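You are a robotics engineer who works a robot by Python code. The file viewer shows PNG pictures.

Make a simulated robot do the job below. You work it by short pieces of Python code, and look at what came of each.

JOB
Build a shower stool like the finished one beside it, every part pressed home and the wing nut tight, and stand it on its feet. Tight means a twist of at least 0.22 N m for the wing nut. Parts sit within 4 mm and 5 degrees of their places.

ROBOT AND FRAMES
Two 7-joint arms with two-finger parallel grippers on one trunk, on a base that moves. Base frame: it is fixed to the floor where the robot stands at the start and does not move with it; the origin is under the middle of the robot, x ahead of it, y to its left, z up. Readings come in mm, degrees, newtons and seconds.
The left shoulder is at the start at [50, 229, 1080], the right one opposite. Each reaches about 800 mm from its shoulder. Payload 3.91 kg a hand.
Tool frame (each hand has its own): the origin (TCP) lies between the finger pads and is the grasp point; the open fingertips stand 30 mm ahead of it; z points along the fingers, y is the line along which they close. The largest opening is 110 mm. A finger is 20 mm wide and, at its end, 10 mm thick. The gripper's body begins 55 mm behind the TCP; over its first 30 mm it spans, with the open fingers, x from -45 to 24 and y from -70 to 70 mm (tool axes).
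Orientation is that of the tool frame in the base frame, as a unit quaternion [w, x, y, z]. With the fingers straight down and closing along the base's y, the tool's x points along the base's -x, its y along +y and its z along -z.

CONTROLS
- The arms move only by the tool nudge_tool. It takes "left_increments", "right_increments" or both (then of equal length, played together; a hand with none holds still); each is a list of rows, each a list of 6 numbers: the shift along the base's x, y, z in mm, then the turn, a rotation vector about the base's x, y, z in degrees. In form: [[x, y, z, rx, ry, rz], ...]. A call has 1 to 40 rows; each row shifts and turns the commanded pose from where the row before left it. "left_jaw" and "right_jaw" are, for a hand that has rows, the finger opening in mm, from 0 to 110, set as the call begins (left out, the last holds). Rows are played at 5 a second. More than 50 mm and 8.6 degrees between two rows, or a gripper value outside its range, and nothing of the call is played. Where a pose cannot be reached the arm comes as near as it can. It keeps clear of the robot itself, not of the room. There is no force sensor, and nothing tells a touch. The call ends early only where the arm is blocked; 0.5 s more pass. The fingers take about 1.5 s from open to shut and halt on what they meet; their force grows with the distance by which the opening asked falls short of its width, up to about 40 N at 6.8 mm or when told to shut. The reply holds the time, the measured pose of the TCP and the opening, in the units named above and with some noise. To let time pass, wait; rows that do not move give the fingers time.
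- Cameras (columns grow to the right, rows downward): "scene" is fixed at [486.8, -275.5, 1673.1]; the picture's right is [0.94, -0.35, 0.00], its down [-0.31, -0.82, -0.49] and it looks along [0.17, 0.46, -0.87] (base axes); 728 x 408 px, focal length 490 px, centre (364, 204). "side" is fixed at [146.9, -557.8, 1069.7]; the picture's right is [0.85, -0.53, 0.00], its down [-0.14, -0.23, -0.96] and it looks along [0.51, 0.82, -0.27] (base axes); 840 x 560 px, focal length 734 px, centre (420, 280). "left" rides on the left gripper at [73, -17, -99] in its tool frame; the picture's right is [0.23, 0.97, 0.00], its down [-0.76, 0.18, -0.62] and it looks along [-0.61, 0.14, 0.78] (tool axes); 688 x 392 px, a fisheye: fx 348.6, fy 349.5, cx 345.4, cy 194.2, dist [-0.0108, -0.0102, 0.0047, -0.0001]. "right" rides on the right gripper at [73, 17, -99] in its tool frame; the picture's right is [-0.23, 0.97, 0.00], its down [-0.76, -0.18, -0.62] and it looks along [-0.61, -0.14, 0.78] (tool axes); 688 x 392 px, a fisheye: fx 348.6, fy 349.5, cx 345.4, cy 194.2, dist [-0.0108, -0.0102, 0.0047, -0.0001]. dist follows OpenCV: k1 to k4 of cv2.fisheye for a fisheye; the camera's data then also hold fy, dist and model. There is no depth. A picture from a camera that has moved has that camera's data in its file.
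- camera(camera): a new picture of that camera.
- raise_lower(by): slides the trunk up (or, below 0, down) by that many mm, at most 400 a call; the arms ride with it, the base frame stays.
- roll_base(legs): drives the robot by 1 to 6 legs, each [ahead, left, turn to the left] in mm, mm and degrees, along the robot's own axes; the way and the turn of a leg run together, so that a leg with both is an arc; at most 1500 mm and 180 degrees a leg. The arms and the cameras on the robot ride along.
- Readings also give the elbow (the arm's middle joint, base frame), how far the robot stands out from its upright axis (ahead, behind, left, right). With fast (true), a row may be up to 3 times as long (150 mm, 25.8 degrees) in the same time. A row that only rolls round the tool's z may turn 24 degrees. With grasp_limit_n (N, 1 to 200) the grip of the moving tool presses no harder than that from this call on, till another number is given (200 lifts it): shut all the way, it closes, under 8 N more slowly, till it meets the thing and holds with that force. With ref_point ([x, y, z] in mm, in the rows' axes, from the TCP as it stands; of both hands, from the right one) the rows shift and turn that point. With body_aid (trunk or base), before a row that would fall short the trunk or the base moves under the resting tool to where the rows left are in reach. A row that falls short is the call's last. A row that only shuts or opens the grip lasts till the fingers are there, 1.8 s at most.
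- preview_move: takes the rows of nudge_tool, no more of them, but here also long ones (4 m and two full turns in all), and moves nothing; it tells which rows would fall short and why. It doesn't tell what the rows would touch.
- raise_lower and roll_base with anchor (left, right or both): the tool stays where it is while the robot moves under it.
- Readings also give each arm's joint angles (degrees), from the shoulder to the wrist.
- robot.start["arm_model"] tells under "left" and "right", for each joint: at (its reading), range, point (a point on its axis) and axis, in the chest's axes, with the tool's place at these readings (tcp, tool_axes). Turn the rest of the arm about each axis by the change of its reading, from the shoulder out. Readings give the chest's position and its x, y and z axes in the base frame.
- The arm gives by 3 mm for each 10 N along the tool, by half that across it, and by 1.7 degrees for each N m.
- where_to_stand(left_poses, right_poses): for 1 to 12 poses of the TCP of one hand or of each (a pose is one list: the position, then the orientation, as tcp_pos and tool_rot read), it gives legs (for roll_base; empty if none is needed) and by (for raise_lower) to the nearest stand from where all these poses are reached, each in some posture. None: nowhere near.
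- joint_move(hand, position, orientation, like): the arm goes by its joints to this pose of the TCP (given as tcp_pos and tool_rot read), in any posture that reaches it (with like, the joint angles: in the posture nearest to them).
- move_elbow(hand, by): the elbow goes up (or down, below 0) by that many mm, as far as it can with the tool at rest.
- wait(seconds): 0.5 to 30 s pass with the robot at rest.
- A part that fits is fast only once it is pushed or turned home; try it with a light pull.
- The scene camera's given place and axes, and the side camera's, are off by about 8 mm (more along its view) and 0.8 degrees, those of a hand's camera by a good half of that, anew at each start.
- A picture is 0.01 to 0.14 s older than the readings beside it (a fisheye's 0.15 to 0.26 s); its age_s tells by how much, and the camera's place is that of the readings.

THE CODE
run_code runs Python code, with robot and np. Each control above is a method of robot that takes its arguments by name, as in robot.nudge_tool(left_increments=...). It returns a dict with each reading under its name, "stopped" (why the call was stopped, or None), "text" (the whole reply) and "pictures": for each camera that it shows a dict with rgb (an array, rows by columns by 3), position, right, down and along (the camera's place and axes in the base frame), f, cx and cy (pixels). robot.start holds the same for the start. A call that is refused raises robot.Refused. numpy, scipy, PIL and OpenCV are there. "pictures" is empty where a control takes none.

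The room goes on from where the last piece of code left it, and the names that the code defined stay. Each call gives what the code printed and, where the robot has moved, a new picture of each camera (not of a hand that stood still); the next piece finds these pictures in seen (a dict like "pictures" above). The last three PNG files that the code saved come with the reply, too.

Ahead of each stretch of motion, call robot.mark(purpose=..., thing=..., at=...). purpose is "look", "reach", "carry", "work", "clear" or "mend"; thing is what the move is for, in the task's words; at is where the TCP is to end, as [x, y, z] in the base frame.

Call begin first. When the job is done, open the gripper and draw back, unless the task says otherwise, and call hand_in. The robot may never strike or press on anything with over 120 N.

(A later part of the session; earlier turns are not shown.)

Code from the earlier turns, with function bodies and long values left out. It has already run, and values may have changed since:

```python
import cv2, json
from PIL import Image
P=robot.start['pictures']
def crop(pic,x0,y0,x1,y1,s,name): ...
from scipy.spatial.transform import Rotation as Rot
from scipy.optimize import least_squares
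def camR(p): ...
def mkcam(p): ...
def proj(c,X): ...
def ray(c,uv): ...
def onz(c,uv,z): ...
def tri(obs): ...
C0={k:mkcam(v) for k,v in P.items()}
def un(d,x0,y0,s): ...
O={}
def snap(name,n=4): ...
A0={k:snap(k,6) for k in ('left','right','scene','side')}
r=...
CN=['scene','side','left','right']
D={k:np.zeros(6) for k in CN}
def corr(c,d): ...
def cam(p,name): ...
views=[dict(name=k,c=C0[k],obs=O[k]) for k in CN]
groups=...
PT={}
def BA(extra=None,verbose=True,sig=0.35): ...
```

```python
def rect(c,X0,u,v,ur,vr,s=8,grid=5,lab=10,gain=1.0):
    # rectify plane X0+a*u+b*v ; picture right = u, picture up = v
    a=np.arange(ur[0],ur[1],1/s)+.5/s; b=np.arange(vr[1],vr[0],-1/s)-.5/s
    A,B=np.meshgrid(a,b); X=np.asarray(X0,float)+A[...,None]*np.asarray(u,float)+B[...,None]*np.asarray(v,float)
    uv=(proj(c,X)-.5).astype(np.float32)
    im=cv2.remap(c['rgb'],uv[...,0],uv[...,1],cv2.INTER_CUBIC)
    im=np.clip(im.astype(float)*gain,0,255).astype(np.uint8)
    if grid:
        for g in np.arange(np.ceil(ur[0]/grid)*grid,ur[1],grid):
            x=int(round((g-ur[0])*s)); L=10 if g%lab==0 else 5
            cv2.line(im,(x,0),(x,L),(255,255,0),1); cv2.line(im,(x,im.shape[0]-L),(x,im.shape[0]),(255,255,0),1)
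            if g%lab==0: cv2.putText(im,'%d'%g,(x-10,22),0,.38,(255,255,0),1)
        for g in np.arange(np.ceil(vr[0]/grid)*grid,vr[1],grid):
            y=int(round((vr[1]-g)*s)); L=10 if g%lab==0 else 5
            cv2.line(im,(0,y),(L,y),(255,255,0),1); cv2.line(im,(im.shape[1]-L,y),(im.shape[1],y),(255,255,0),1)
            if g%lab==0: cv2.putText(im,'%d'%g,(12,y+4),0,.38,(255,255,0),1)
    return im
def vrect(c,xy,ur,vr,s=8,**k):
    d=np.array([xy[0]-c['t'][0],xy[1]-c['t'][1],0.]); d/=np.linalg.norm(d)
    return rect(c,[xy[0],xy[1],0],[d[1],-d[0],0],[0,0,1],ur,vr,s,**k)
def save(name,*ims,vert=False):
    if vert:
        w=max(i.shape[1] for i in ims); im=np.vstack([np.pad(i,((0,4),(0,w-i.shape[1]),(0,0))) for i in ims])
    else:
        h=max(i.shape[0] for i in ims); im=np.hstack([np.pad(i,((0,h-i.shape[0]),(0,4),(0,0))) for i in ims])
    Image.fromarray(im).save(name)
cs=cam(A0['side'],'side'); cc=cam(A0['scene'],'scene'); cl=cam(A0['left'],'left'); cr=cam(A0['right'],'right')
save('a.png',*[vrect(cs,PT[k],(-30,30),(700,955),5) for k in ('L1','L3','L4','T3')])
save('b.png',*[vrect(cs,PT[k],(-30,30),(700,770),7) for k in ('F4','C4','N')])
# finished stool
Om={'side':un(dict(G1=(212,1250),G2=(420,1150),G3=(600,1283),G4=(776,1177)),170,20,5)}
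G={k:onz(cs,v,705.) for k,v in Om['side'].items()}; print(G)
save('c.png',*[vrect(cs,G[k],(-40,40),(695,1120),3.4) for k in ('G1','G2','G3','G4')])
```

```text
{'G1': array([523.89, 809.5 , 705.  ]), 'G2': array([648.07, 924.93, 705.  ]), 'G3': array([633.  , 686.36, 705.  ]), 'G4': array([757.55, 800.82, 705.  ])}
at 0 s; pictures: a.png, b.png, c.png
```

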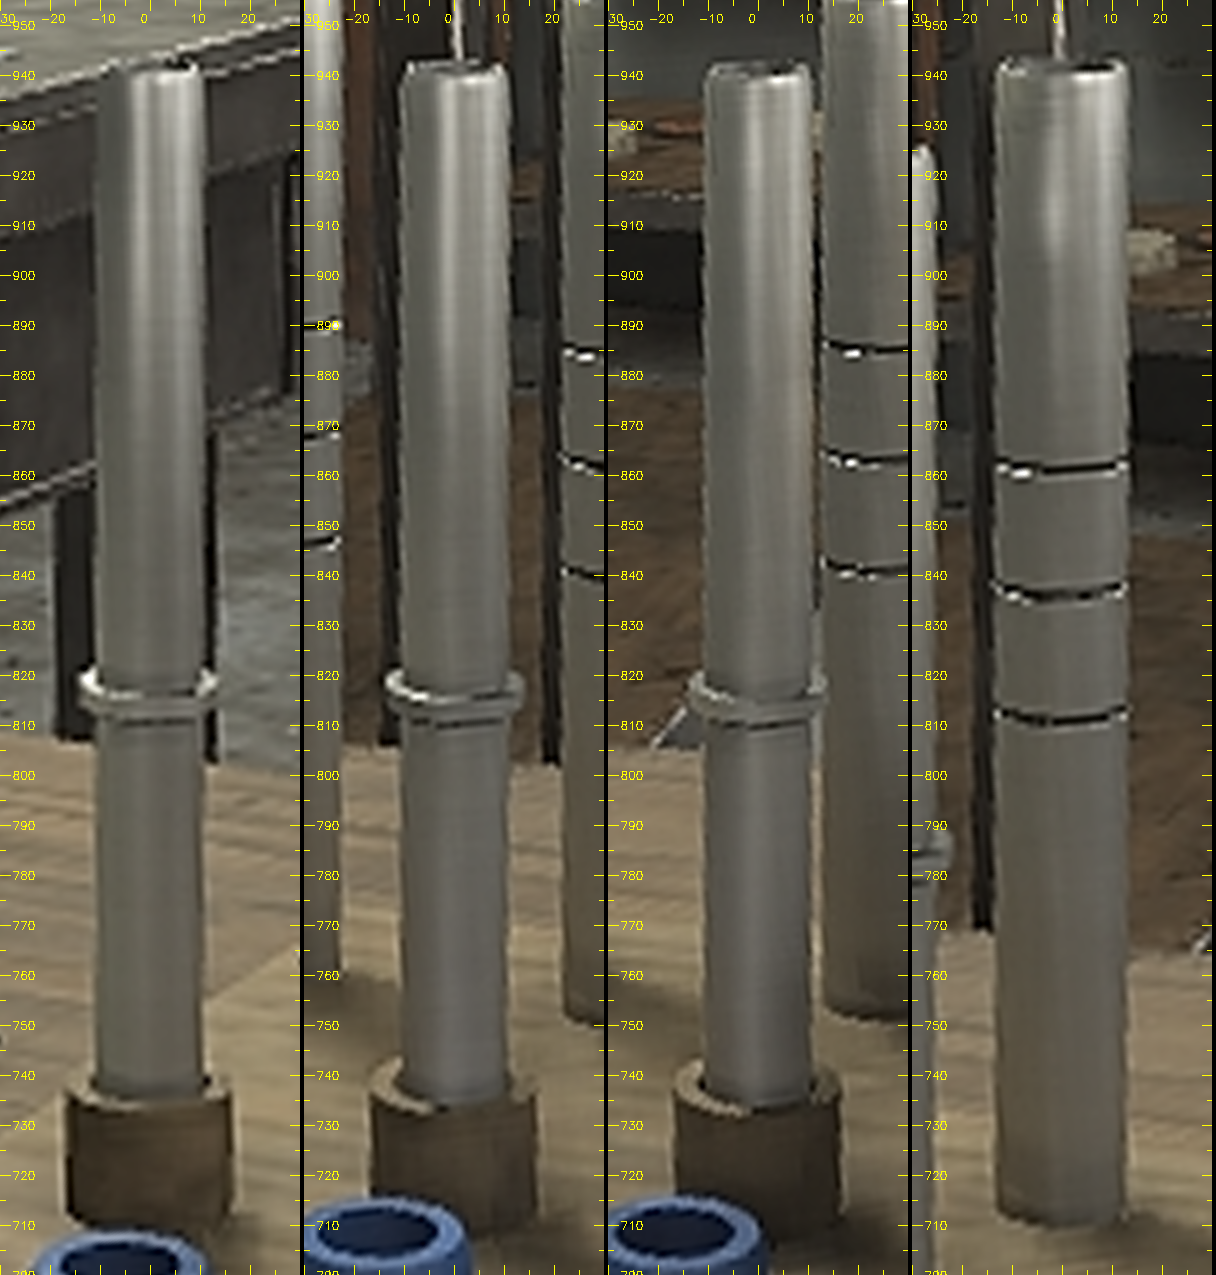

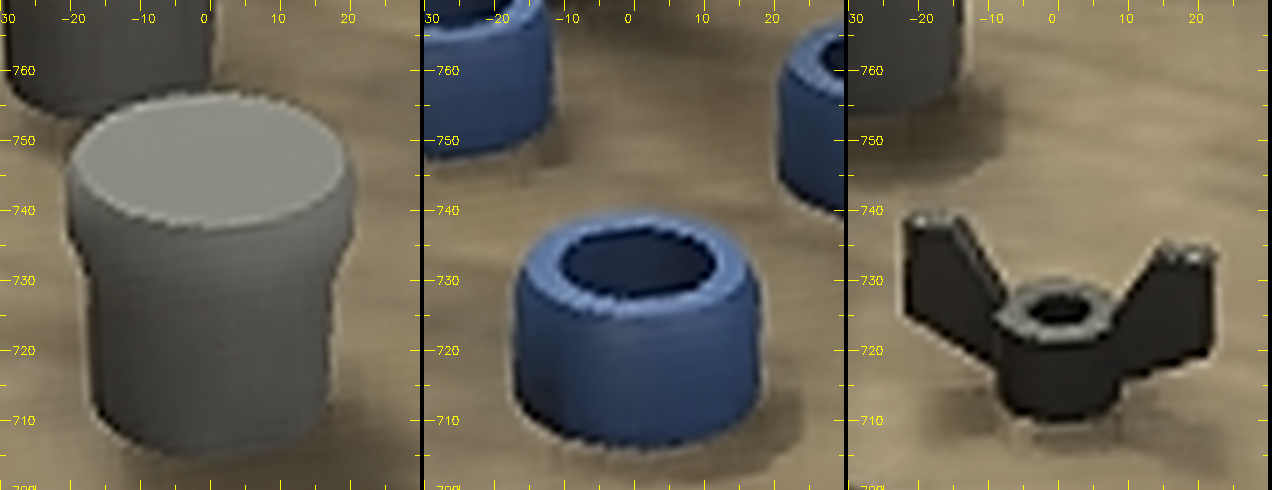

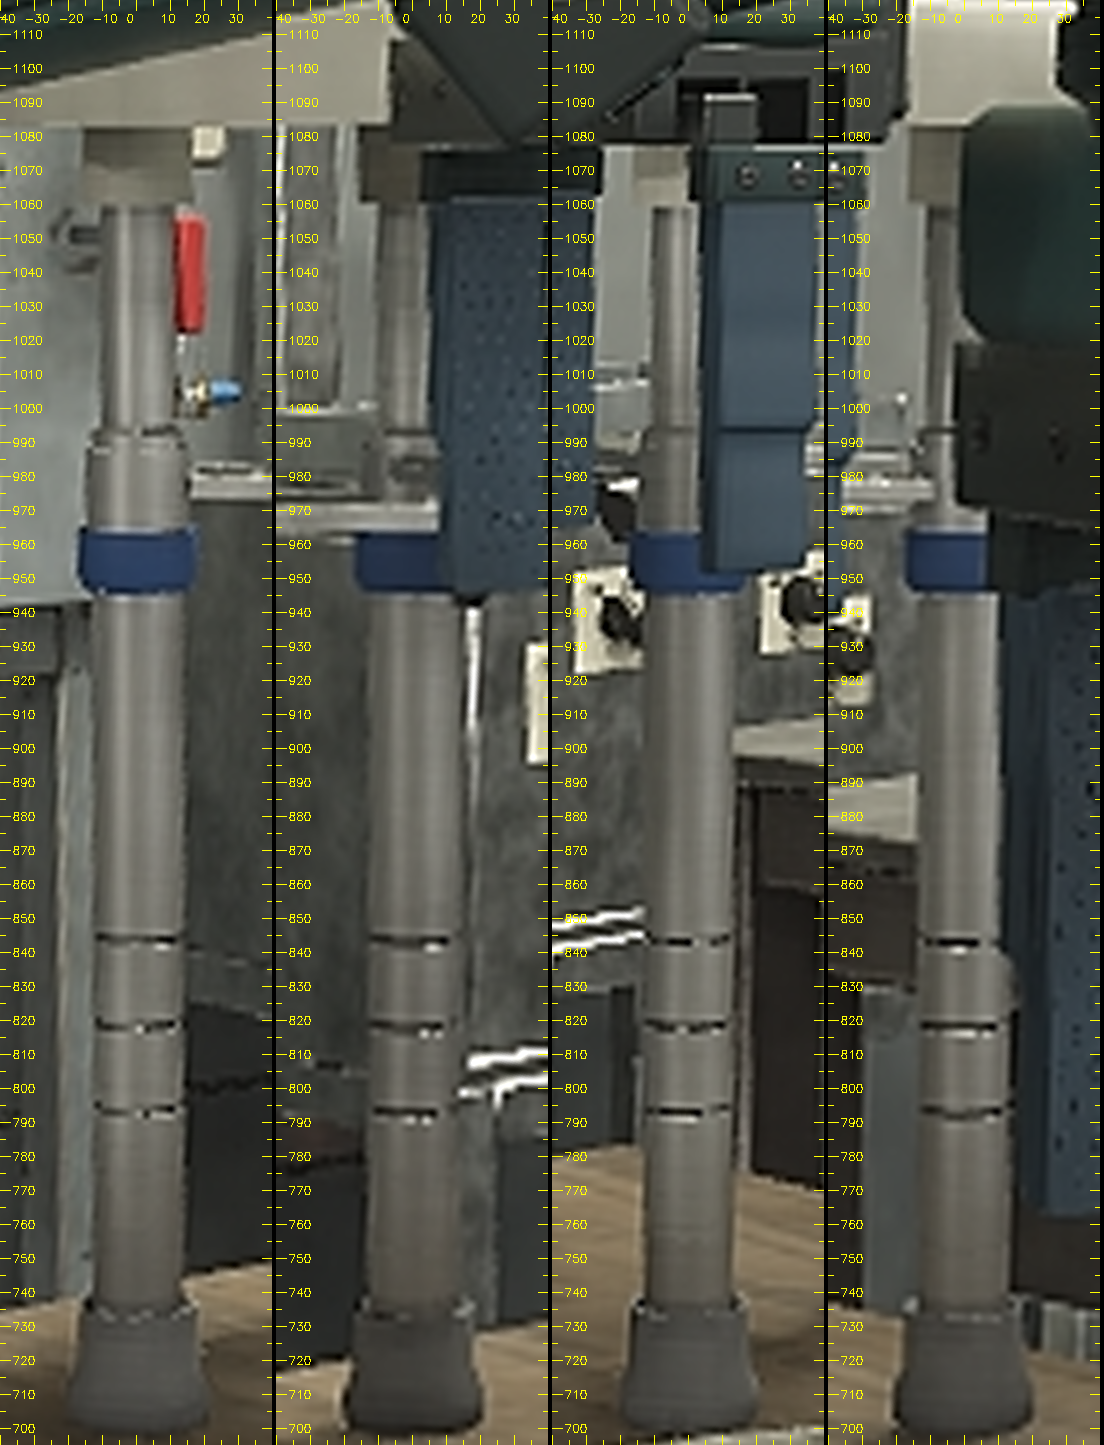

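```python
crop(A0['scene'],0,150,340,408,3,'a.png')
th0=np.arctan2(*(PT['S4']-PT['S1']+PT['S3']-PT['S2'])[1::-1]); print(np.degrees(th0))
U=np.array([np.cos(th0),np.sin(th0),0]); V=np.array([-np.sin(th0),np.cos(th0),0]); Z=np.array([0,0,1.])
def uvz(X): X=np.asarray(X); return np.array([X@U,X@V,X[2]])
def W(u,v,z): return u*U+v*V+z*Z
for k in PT: print(k,uvz(PT[k]))
save('b.png',rect(cc,[0,0,705.],-V,U,(-800,600),(300,1100),.9,grid=50,lab=100))
def Rdown(yaw):  # fingers down; camera side (tool +x) towards yaw+180
    return Rot.from_euler('z',yaw,degrees=True).as_matrix()@np.diag([-1.,1,-1])
def Rhor(yaw,pitch=0):  # fingers along heading yaw, pitched down by pitch, camera on top
    return Rot.from_euler('z',yaw,degrees=True).as_matrix()@Rot.from_euler('y',pitch,degrees=True).as_matrix()@np.array([[0,0,1.],[0,-1,0],[1,0,0]])
def quat(R): q=Rot.from_matrix(R).as_quat(); return [q[3],q[0],q[1],q[2]]
def q2R(q): return Rot.from_quat([q[1],q[2],q[3],q[0]]).as_matrix()
def pose(X,R): return [float(a) for a in X]+[float(a) for a in quat(R)]
T=np.degrees(th0)
for lst in (['L1'],['T1'],['T4'],['T4','KB'],['L4','KB','KA']):
    ps=[pose([*PT[k][:2],950],Rdown(T)) for k in lst]
    r=robot.where_to_stand(right_poses=ps); print(lst,r['text'])
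```

```text
21.872496533838792
T1 [ 874.43 -122.62  941.74]
T2 [ 874.66 -203.22  941.73]
T3 [ 874.76 -284.61  941.68]
T4 [ 874.17 -365.4   941.68]
L1 [ 761.85 -121.75  940.74]
L2 [ 761.73 -203.11  940.86]
L3 [ 761.29 -284.14  940.85]
L4 [ 761.11 -365.44  940.76]
C1 [ 689.99 -153.95  733.4 ]
C2 [ 701.23 -289.58  733.37]
C3 [ 701.15 -363.56  733.45]
C4 [ 625.23 -346.92  733.29]
F1 [ 612.32 -133.73  747.4 ]
F2 [ 543.38 -145.06  747.46]
F3 [ 623.78 -270.5   747.33]
F4 [ 541.85 -322.22  747.42]
N [ 539.84 -214.47  725.64]
S1 [512.38 -84.62 715.6 ]
S2 [ 510.97 -403.39  715.51]
S3 [ 908.   -403.35  715.52]
S4 [908.12 -84.66 715.55]
KA [595.69 218.02 764.29]
KB [757.63 217.73 764.25]
KC [757.73  55.44 764.33]
KD [595.48  55.8  764.17]
H1 [547.78 374.47 738.88]
H2 [547.91 604.67 738.97]
HH [547.73 490.37 730.05]
B1 [614.86 376.51 738.96]
Q1 [513.15 348.75 715.48]
Q2 [513.77 637.62 715.53]
M1 [504.65 308.65 707.26]
M2 [504.39 -35.71 707.35]
M3 [848.08 -36.08 707.29]
B2 [608.58 608.12 738.94]
Q3 [643.98 348.97 715.55]
['L1'] legs: [[75.0, 75.0, 0.0], [0.0, 0.0, 60.0]]
by: 0.0
['T1'] legs: [[150.0, 75.0, 0.0], [0.0, 0.0, 90.0]]
by: 0.0
['T4'] legs: [[225.0, -150.0, 0.0], [0.0, 0.0, 90.0]]
by: 0.0
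['T4', 'KB'] legs: [[150.0, 0.0, 0.0], [0.0, 0.0, 90.0]]
by: 0.0
['L4', 'KB', 'KA'] legs: [[150.0, 0.0, 0.0], [0.0, 0.0, 90.0]]
by: 0.0
at 0 s; pictures: scene, side, a.png, b.png
```

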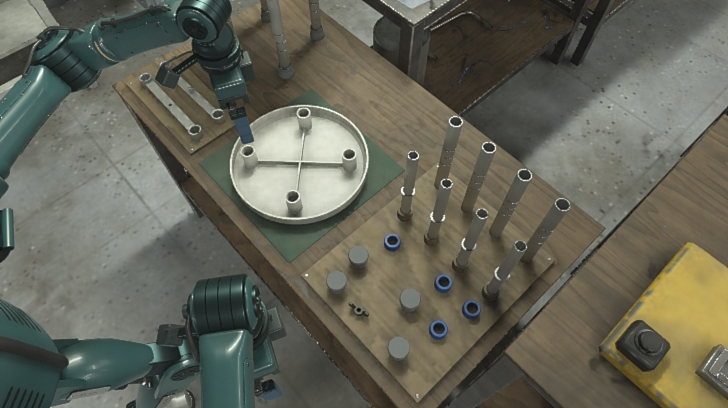

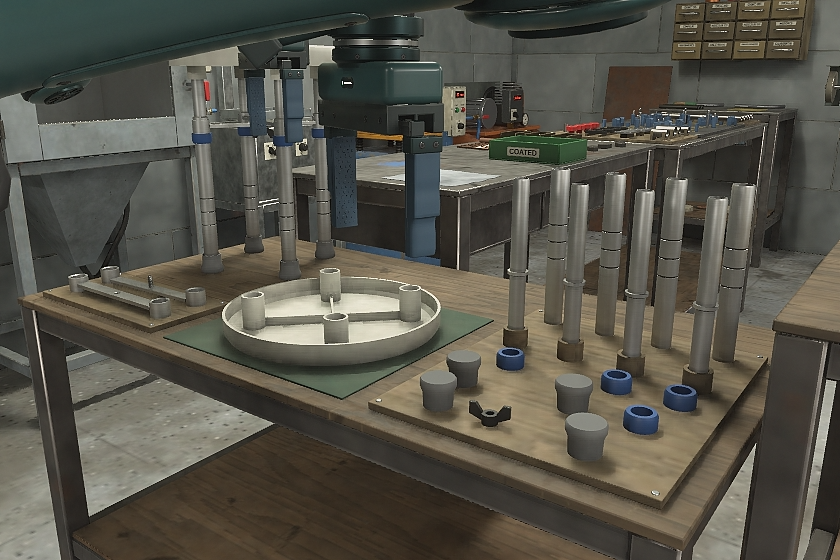

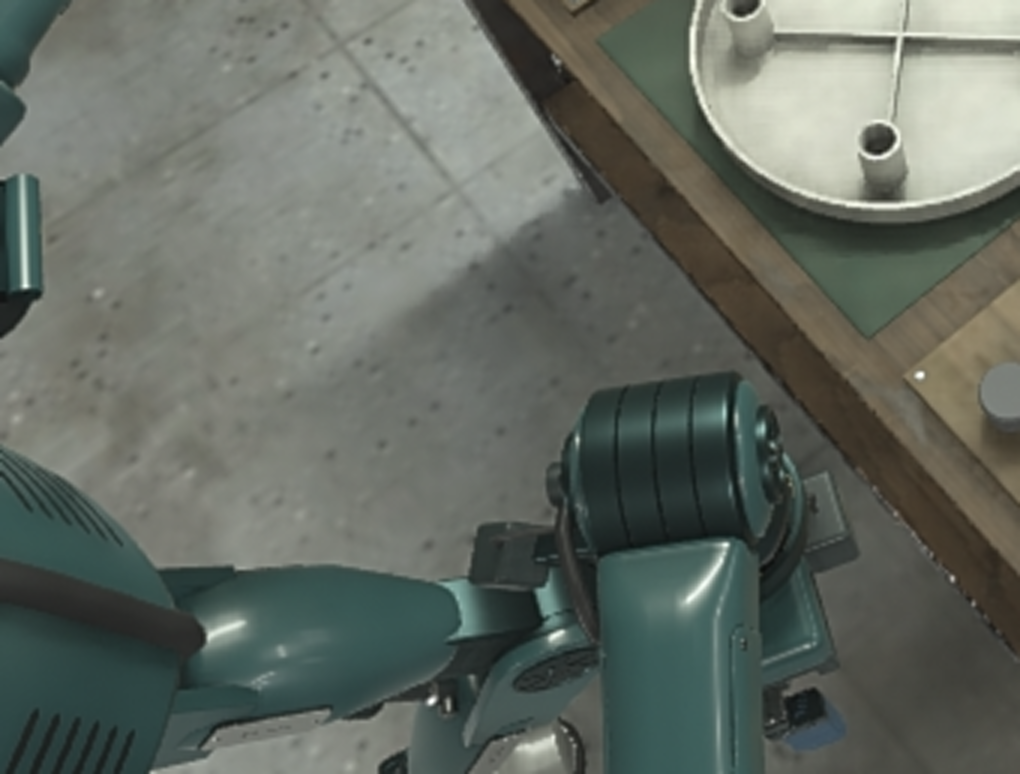

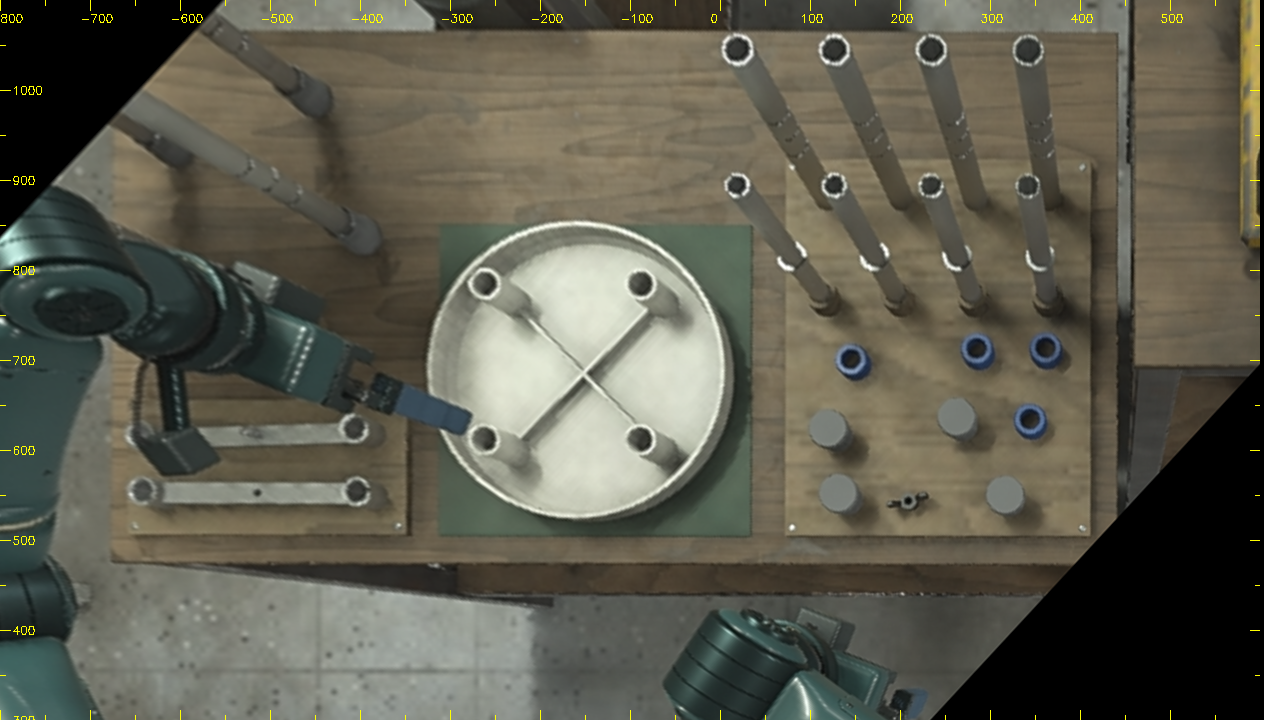

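```python
for u in (780,820,860,900,940,980,1020):
    ps=[pose(W(u,100,950),Rdown(T))]
    r=robot.where_to_stand(right_poses=ps); 
    L=r.get('legs'); print(u,L,r.get('by'), None if not L else uvz([L[0][0],L[0][1],0]))
for u in (650,700,740,780,820):
    r=robot.where_to_stand(right_poses=[pose(W(u,-100,950),Rdown(T))],left_poses=[pose(W(u,350,950),Rdown(T))]); 
    L=r.get('legs'); print('both',u,L,r.get('by'), None if not L else uvz([L[0][0],L[0][1],0]))
save('a.png',rect(cc,[0,0,250.],[0,-1,0],[1,0,0],(-400,400),(0,500),1.5,grid=50,lab=100,gain=1.5))
```

```text
780 [[150.0, 75.0, 0.0], [0.0, 0.0, 60.0]] 0.0 [167.14  13.72   0.  ]
820 [[75.0, 225.0, 0.0], [0.0, 0.0, 60.0]] 0.0 [153.42 180.86   0.  ]
860 [[150.0, 75.0, 0.0], [0.0, 0.0, 90.0]] 0.0 [167.14  13.72   0.  ]
900 [[150.0, 75.0, 0.0], [0.0, 0.0, 90.0]] 0.0 [167.14  13.72   0.  ]
940 [[150.0, 75.0, 0.0], [0.0, 0.0, 90.0]] 0.0 [167.14  13.72   0.  ]
980 None None None
1020 None None None
both 650 [[150.0, 75.0, 0.0], [0.0, 0.0, 15.0]] 0.0 [167.14  13.72   0.  ]
both 700 [[150.0, 75.0, 0.0], [0.0, 0.0, 15.0]] 0.0 [167.14  13.72   0.  ]
both 740 [[150.0, 75.0, 0.0], [0.0, 0.0, 15.0]] 0.0 [167.14  13.72   0.  ]
both 780 None None None
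both 820 None None None
at 0 s; pictures: scene, side, a.png
```

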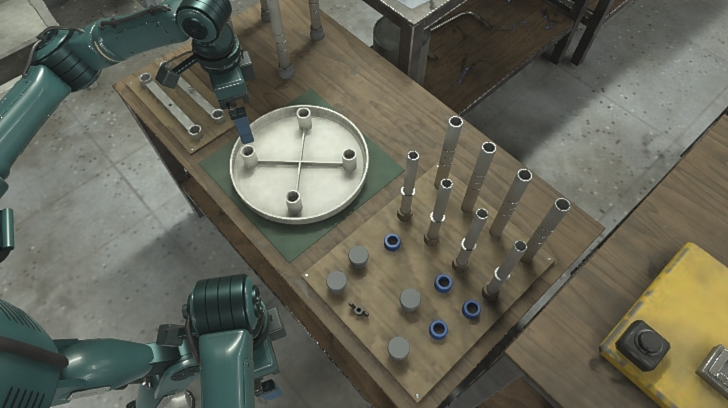

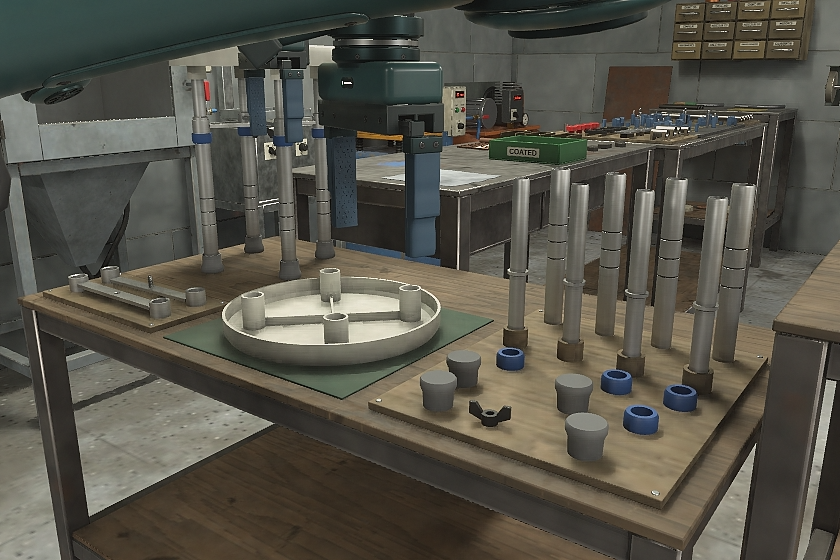

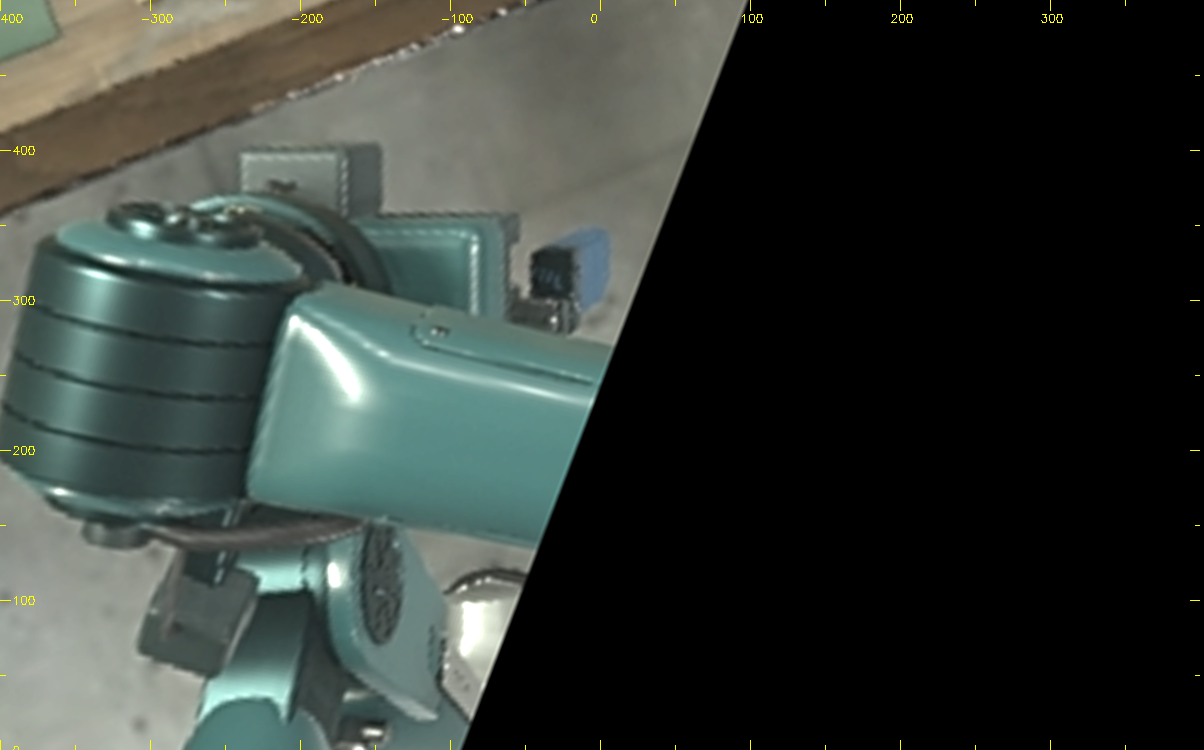

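```python
AM=robot.start['arm_model']
def fk(hand,q):
    m=AM[hand]; R=np.eye(3); t=np.zeros(3); pts=[]; axs=[]
    for i in range(7):
        a=np.array(m['axis'][i]); a=a/np.linalg.norm(a); p=np.array(m['point'][i])
        pts.append(R@p+t); axs.append(R@a)
        Ri=Rot.from_rotvec(a*np.radians(q[i]-m['at'][i])).as_matrix()
        t=t+R@(p-Ri@p); R=R@Ri
    return R@np.array(m['tcp'])+t, R@np.array(m['tool_axes']).T, np.array(pts), np.array(axs)
def Rz(a): return Rot.from_euler('z',a,degrees=True).as_matrix()
def ik(hand,X,R,q0,qr=None,it=60,kn=0.05):
    rg=np.array(AM[hand]['range']); q=np.array(q0,float)
    for _ in range(it):
        x,Rc,p,a=fk(hand,q)
        e=np.r_[(X-x)/300,Rot.from_matrix(R@Rc.T).as_rotvec()]
        J=np.vstack([np.cross(a,x-p).T/300,a.T])
        m=np.minimum(q-rg[:,0],rg[:,1]-q)
        Jp=J.T@np.linalg.inv(J@J.T+1e-4*np.eye(6))
        g=np.radians(np.clip(15-m,0,None)*np.sign(rg.mean(1)-q))*0.5
        if qr is not None: g=g+kn*np.radians(qr-q)*np.array([1,1,1,1,.3,.3,0])
        dq=Jp@e+(np.eye(7)-Jp@J)@g
        n=np.abs(dq).max(); dq*=min(1,.15/max(n,1e-9))
        q=np.clip(q+np.degrees(dq),rg[:,0],rg[:,1])
    x,Rc,p,a=fk(hand,q)
    return q,np.linalg.norm(X-x),np.degrees(np.linalg.norm(Rot.from_matrix(R@Rc.T).as_rotvec())),p
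def ikw(hand,X,R,base,q0,**k):
    B=Rz(base[3]); o=np.array(base[:3])
    q,e,er,p=ik(hand,B.T@(X-o),B.T@R,q0,**k)
    return q,e,er,p@B.T+o
qR=np.array(AM['right']['at']); qL=np.array(AM['left']['at'])
x,R_,p,a=fk('right',qR); print(np.linalg.norm(p[3]-p[1]),np.linalg.norm(p[5]-p[3]))
def test(u0,v0,rel,items,yaw):
    for nm,X,zt in items:
        base=[*W(u0,v0,zt),T+rel]
        q,e,er,p=ikw('right',X,Rdown(T+yaw),base,qR,qr=qR)
        print('%-6s'%nm,np.round(q),'err %.1f %.1f'%(e,er),'elbow',np.round(uvz(p[3])))
it=[('L1',W(762,-122,920),1150),('L4',W(761,-365,920),1150),('KB',W(758,218,930),1150),('KD',W(596,56,930),1150),
 ('stud',W(612,492,750),1050),('hole',W(548,490,750),1050),('N',W(540,-214,750),1150),('nut',W(677,137,890),1150),('C1',W(690,-154,745),1200),('C3',W(701,-364,745),1150),
 ('T1',W(874,-122,920),1180),('T4',W(874,-365,920),1180),('tKB',W(758,218,1175),1280),('tKD',W(596,56,1175),1280),('F2',W(543,-145,750),1280),('F4',W(542,-322,750),1280),('fKB',W(758,218,1150),1280)]
for u0,v0,rel in ((162,20,55),(162,-40,55),(162,-30,68)):
    print(u0,v0,rel,'shoulder',uvz(W(u0,v0,0)+Rz(T+rel)@[50,-229,0])); test(u0,v0,rel,it,0)
r=robot.preview_move(right_increments=[[0,100,0,0,0,0]]); print(r)
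```

```text
310.6633064911272 300.6587600586419
162 20 55 shoulder [378.26 -70.39   0.  ]
L1     [  91.  115.  -98.  108.  -93.   83. -132.] err 0.0 0.0 elbow [ 548. -330. 1146.]
L4     [  92.  133.  -97.   83.  -90.   84. -172.] err 0.0 3.3 elbow [ 462. -369. 1142.]
KB     [  90.   59.  -96.   85.  -89.   85. -100.] err 0.0 0.0 elbow [ 689.  -73. 1148.]
KD     [ 90.  92. -98. 139. -96.  85. -78.] err 0.0 0.0 elbow [ 638. -240. 1147.]
stud   [  79.  -11.  -93.    2.  -89.   80. -112.] err 8.5 0.1 elbow [482. 217. 994.]
hole   [ 80.  -1. -95.  33. -91.  79. -90.] err 0.0 0.0 elbow [530. 195. 996.]
N      [  55.  119. -134.  128. -147.   25.  -86.] err 0.0 0.0 elbow [ 538. -328. 1218.]
nut    [  87.   75. -100.  113.  -96.   79.  -86.] err 0.0 0.0 elbow [ 676. -157. 1142.]
C1     [  64.   98. -127.  101. -104.   28. -115.] err 0.0 0.0 elbow [ 615. -272. 1201.]
C3     [  91.  130. -133.   82.  -84.   48. -172.] err 0.0 2.6 elbow [ 474. -365. 1132.]
T1     [  88.   98. -102.   77.  -87.   77. -147.] err 0.0 0.0 elbow [ 619. -267. 1177.]
T4     [ 102.  107. -111.   44.  -85.   81. -172.] err 0.0 16.3 elbow [ 584. -302. 1158.]
tKB    [ 100.   58.  -89.   83.  -86.  100. -100.] err 0.0 0.0 elbow [ 687.  -69. 1312.]
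tKD    [105.  89. -84. 136. -75. 104. -77.] err 0.0 0.0 elbow [ 644. -230. 1288.]
F2     [  21.   81. -107.  110. -164.   29.  -40.] err 11.4 7.2 elbow [ 638. -228. 1213.]
F4     [  83.  119. -147.  100. -150.    8.  -93.] err 203.7 22.9 elbow [ 526. -344. 1280.]
fKB    [  98.   59.  -91.   84.  -87.   97. -100.] err 0.0 0.0 elbow [ 688.  -72. 1304.]
162 -40 55 shoulder [ 378.26 -130.39    0.  ]
L1     [  90.  107.  -98.  109.  -93.   83. -123.] err 0.0 0.0 elbow [ 585. -362. 1147.]
L4     [  92.  132.  -97.   93.  -91.   84. -164.] err 0.0 0.0 elbow [ 469. -428. 1142.]
KB     [  89.   48.  -95.   72.  -89.   85. -101.] err 0.0 0.0 elbow [ 683.  -72. 1146.]
KD     [ 91.  78. -98. 131. -94.  85. -72.] err 0.0 0.0 elbow [ 671. -234. 1149.]
stud   [  80.  -13.  -94.    2.  -88.   80. -111.] err 63.6 2.0 elbow [471. 161. 998.]
hole   [  79.  -18.  -95.    2.  -89.   80. -105.] err 42.4 0.6 elbow [445. 168. 996.]
N      [  58.  112. -131.  133. -147.   36.  -77.] err 0.0 0.0 elbow [ 566. -374. 1193.]
nut    [ 87.  64. -99. 104. -94.  79. -84.] err 0.0 0.0 elbow [ 688. -158. 1139.]
C1     [  65.   92. -123.  103. -109.   34. -104.] err 0.0 0.0 elbow [ 633. -307. 1187.]
C3     [  75.  120. -131.   92.  -80.   37. -161.] err 0.0 0.0 elbow [ 523. -404. 1174.]
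T1     [  88.   91. -101.   78.  -87.   77. -139.] err 0.0 0.0 elbow [ 640. -298. 1176.]
T4     [  95.  108. -107.   58.  -85.   79. -172.] err 0.0 3.7 elbow [ 579. -367. 1167.]
tKB    [ 100.   47.  -90.   70.  -86.   99. -101.] err 0.0 0.0 elbow [ 680.  -68. 1318.]
tKD    [104.  77. -86. 129. -77. 101. -71.] err 0.0 0.0 elbow [ 672. -228. 1303.]
F2     [  38.   75. -118.  111. -161.   35.  -44.] err 0.0 0.0 elbow [ 650. -256. 1198.]
F4     [  12.   84. -114.  105. -164.   24.   -5.] err 64.1 46.3 elbow [ 631. -305. 1230.]
fKB    [  97.   47.  -91.   71.  -87.   96. -101.] err 0.0 0.0 elbow [ 682.  -71. 1308.]
162 -30 68 shoulder [393.06 -69.43   0.  ]
L1     [  90.  131.  -98.  112.  -93.   83. -130.] err 0.0 0.0 elbow [ 553. -335. 1146.]
L4     [  87.  147.  -99.   86.  -86.   80. -172.] err 10.8 1.5 elbow [ 472. -370. 1162.]
KB     [ 91.  73. -96.  88. -90.  84. -97.] err 0.0 0.0 elbow [ 704.  -76. 1149.]
KD     [ 90. 104. -98. 141. -96.  85. -75.] err 0.0 0.0 elbow [ 654. -238. 1147.]
stud   [  80.    3.  -92.    7.  -89.   80. -107.] err 1.3 0.0 elbow [504. 215. 994.]
hole   [ 81.  12. -95.  37. -90.  79. -86.] err 0.0 0.0 elbow [547. 195. 999.]
N      [  65.  131. -147.  130. -152.   26.  -82.] err 10.4 1.3 elbow [ 547. -331. 1217.]
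nut    [  87.   88. -101.  116.  -96.   78.  -83.] err 0.0 0.0 elbow [ 691. -156. 1145.]
C1     [  60.  105. -132.  104. -109.   19. -102.] err 0.0 0.0 elbow [ 652. -240. 1220.]
C3     [  85.  141. -136.   85.  -78.   42. -172.] err 0.0 3.0 elbow [ 497. -362. 1156.]
T1     [  89.  113. -102.   81.  -88.   77. -144.] err 0.0 0.0 elbow [ 625. -276. 1178.]
T4     [  98.  125. -104.   51.  -89.   82. -172.] err 0.0 13.7 elbow [ 580. -316. 1152.]
tKB    [102.  72. -91.  86. -87. 101. -97.] err 0.0 0.0 elbow [ 703.  -71. 1305.]
tKD    [100. 101. -78. 139. -74. 106. -73.] err 0.0 0.0 elbow [ 663. -223. 1277.]
F2     [  12.   80. -106.  112. -164.   32.  -14.] err 39.8 22.4 elbow [ 677. -173. 1208.]
F4     [  85.  136. -147.  102. -147.   10. -100.] err 213.3 24.1 elbow [ 518. -354. 1283.]
fKB    [ 99.  72. -90.  87. -88.  98. -97.] err 0.0 0.0 elbow [ 703.  -74. 1297.]
{'stopped': None, 'text': 'every row is in reach', 'every row is in reach': '', 'pictures': {}}
at 0 s; pictures: scene, side
```

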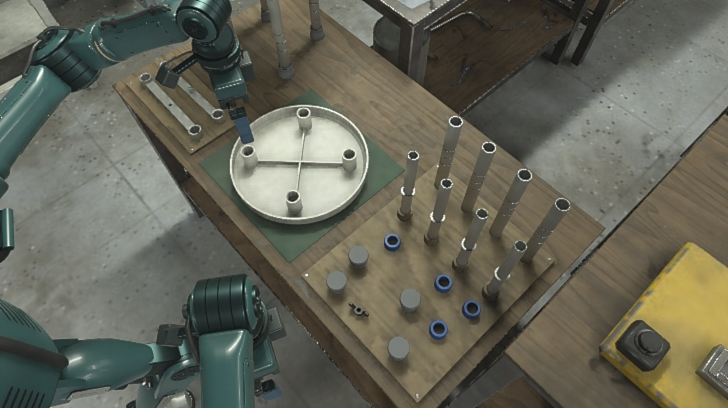

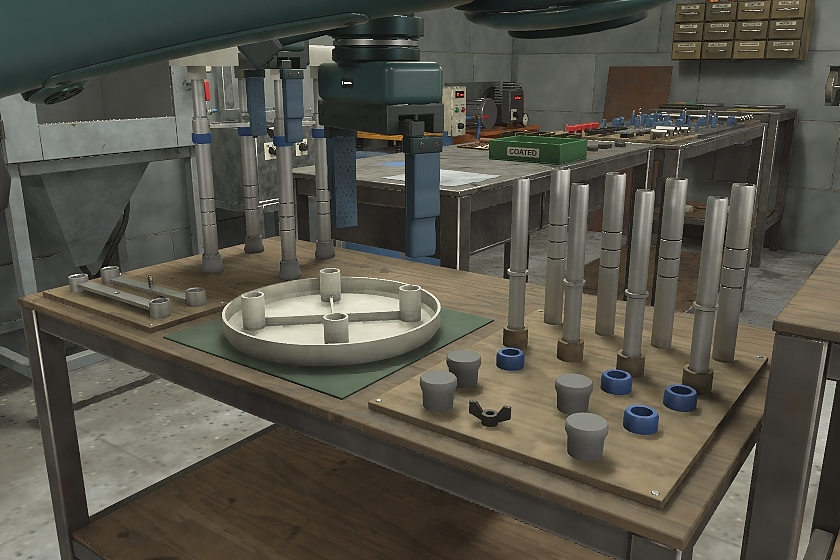

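```python
LOG=[]
def upd(r):
    global ST
    ST=r; LOG.append({k:v for k,v in r.items() if k!='pictures'}); return r
def meas(h,r=None):
    r=r or ST
    return np.array(r[h+'_tcp_pos'],float), q2R(r[h+'_tool_rot'])
upd(robot.start)
robot.mark(purpose='reach',thing='legs',at=[474,359,978])
r=upd(robot.roll_base(legs=[[80,40,41.9]]))
print(r['text'])
A1={k:snap(k,4) for k in ('left','right')}
for k in A1: print(k,{a:b for a,b in A1[k].items() if a not in('rgb','rs')})
```

```text
time_s: 2.2
left_tcp_pos: [187.5, 639.8, 1021.8]
left_tool_rot: [-0.001, -0.366, 0.931, -0.001]
left_gripper_width: 110.1
left_joint angles: [88.7, 53.5, -63.7, 88.2, 88.3, -115.1, 34.1]
left_elbow: [-79.0, 577.2, 1083.6]
right_tcp_pos: [406.8, 293.3, 979.1]
right_tool_rot: [0.0, -0.367, 0.93, -0.001]
right_gripper_width: 109.8
right_joint angles: [101.2, 28.5, -86.9, 105.1, -78.2, 95.6, -102.5]
right_elbow: [543.7, 27.6, 1135.6]
trunk travel left (down, up): [-300.0, 203.0]
robot x, y, heading: [57.2, 62.3, 42.8]
stands out: [533.0, 295.0, 538.0, 415.0]
chest position: [57.4, 66.4, 1079.4]
chest axes: [[0.7312, 0.6822, -0.0003], [-0.6822, 0.7312, -0.0004], [-0.0001, 0.0005, 1.0]]
left {'position': array([ 145.4,  577.7, 1118.8]), 'right': array([-0.83,  0.56, -0.  ]), 'down': array([0.43, 0.65, 0.62]), 'along': array([ 0.35,  0.52, -0.78]), 'f': 348.6, 'cx': 345.4, 'cy': 194.2, 'fy': 349.5, 'dist': array([-0.01, -0.01,  0.  , -0.  ]), 'model': 'fisheye', 'age_s': 0.19}
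right {'position': array([ 341.7,  256.1, 1077.4]), 'right': array([-0.5 ,  0.87, -0.  ]), 'down': array([0.68, 0.39, 0.62]), 'along': array([ 0.54,  0.31, -0.78]), 'f': 348.6, 'cx': 345.4, 'cy': 194.2, 'fy': 349.5, 'dist': array([-0.01, -0.01,  0.  , -0.  ]), 'model': 'fisheye', 'age_s': 0.157}
at 2 s; pictures: scene, right, left, side
```

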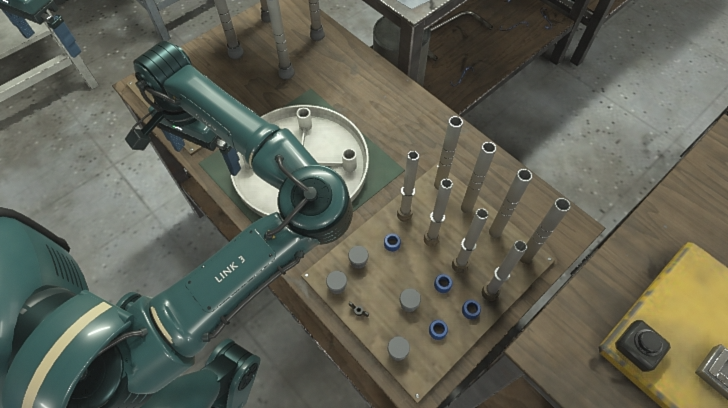

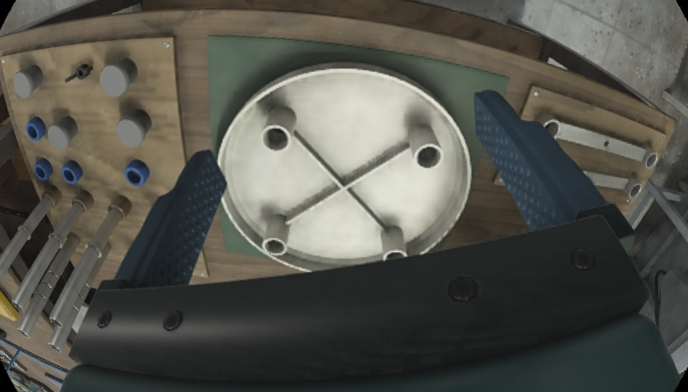

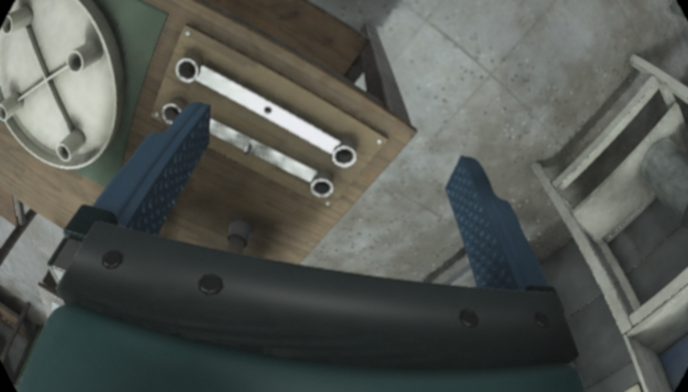

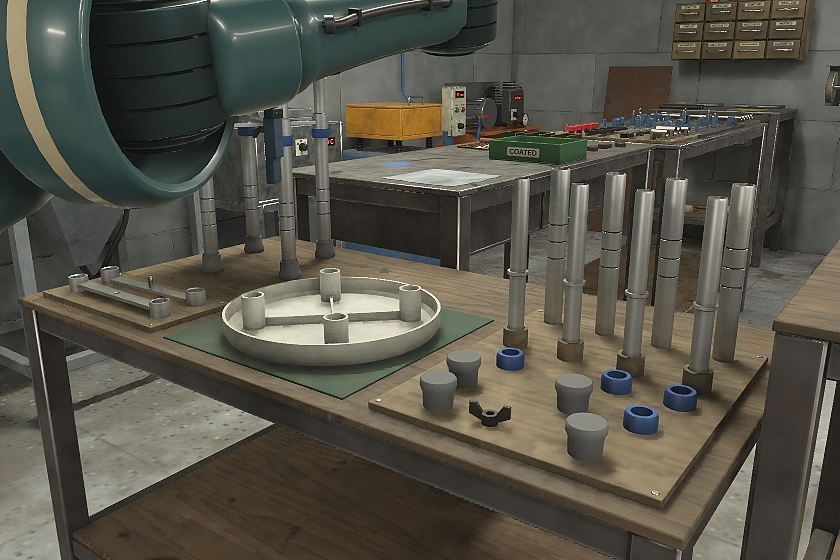

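```python
robot.mark(purpose='reach',thing='legs',at=[468,367,978])
r=upd(robot.roll_base(legs=[[96,12,0]]))
print(r['text'])
A2={k:snap(k,4) for k in ('left','right','side','scene')}
def hrect(c,X,r=25,s=5,**k):
    return rect(c,X,-V,U,(-r,r),(-r,r),s,**k)
rows=[]
for p,n in ((A0['left'],'left'),(A1['right'],'right'),(A2['right'],'right'),(A0['scene'],'scene')):
    c=cam(p,n); rows.append(np.hstack([hrect(c,PT[k],25,5) for k in ('KA','KB','KC','KD')]))
save('a.png',*rows,vert=True)
```

```text
time_s: 3.6
left_tcp_pos: [248.1, 712.9, 1020.5]
left_tool_rot: [-0.001, -0.366, 0.931, 0.0]
left_gripper_width: 110.1
left_joint angles: [88.7, 53.5, -63.7, 88.1, 88.3, -115.2, 34.1]
left_elbow: [-19.2, 652.2, 1084.1]
right_tcp_pos: [469.3, 366.9, 978.4]
right_tool_rot: [0.0, -0.367, 0.93, 0.0]
right_gripper_width: 109.8
right_joint angles: [101.2, 28.5, -86.8, 105.2, -78.3, 95.6, -102.5]
right_elbow: [600.9, 96.9, 1132.7]
trunk travel left (down, up): [-300.0, 203.0]
robot x, y, heading: [118.0, 142.0, 43.1]
stands out: [533.0, 295.0, 537.0, 416.0]
chest position: [119.4, 138.9, 1079.8]
chest axes: [[0.731, 0.6824, -0.0004], [-0.6824, 0.731, -0.0002], [0.0002, 0.0004, 1.0]]
at 4 s; pictures: scene, right, left, side, a.png
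```

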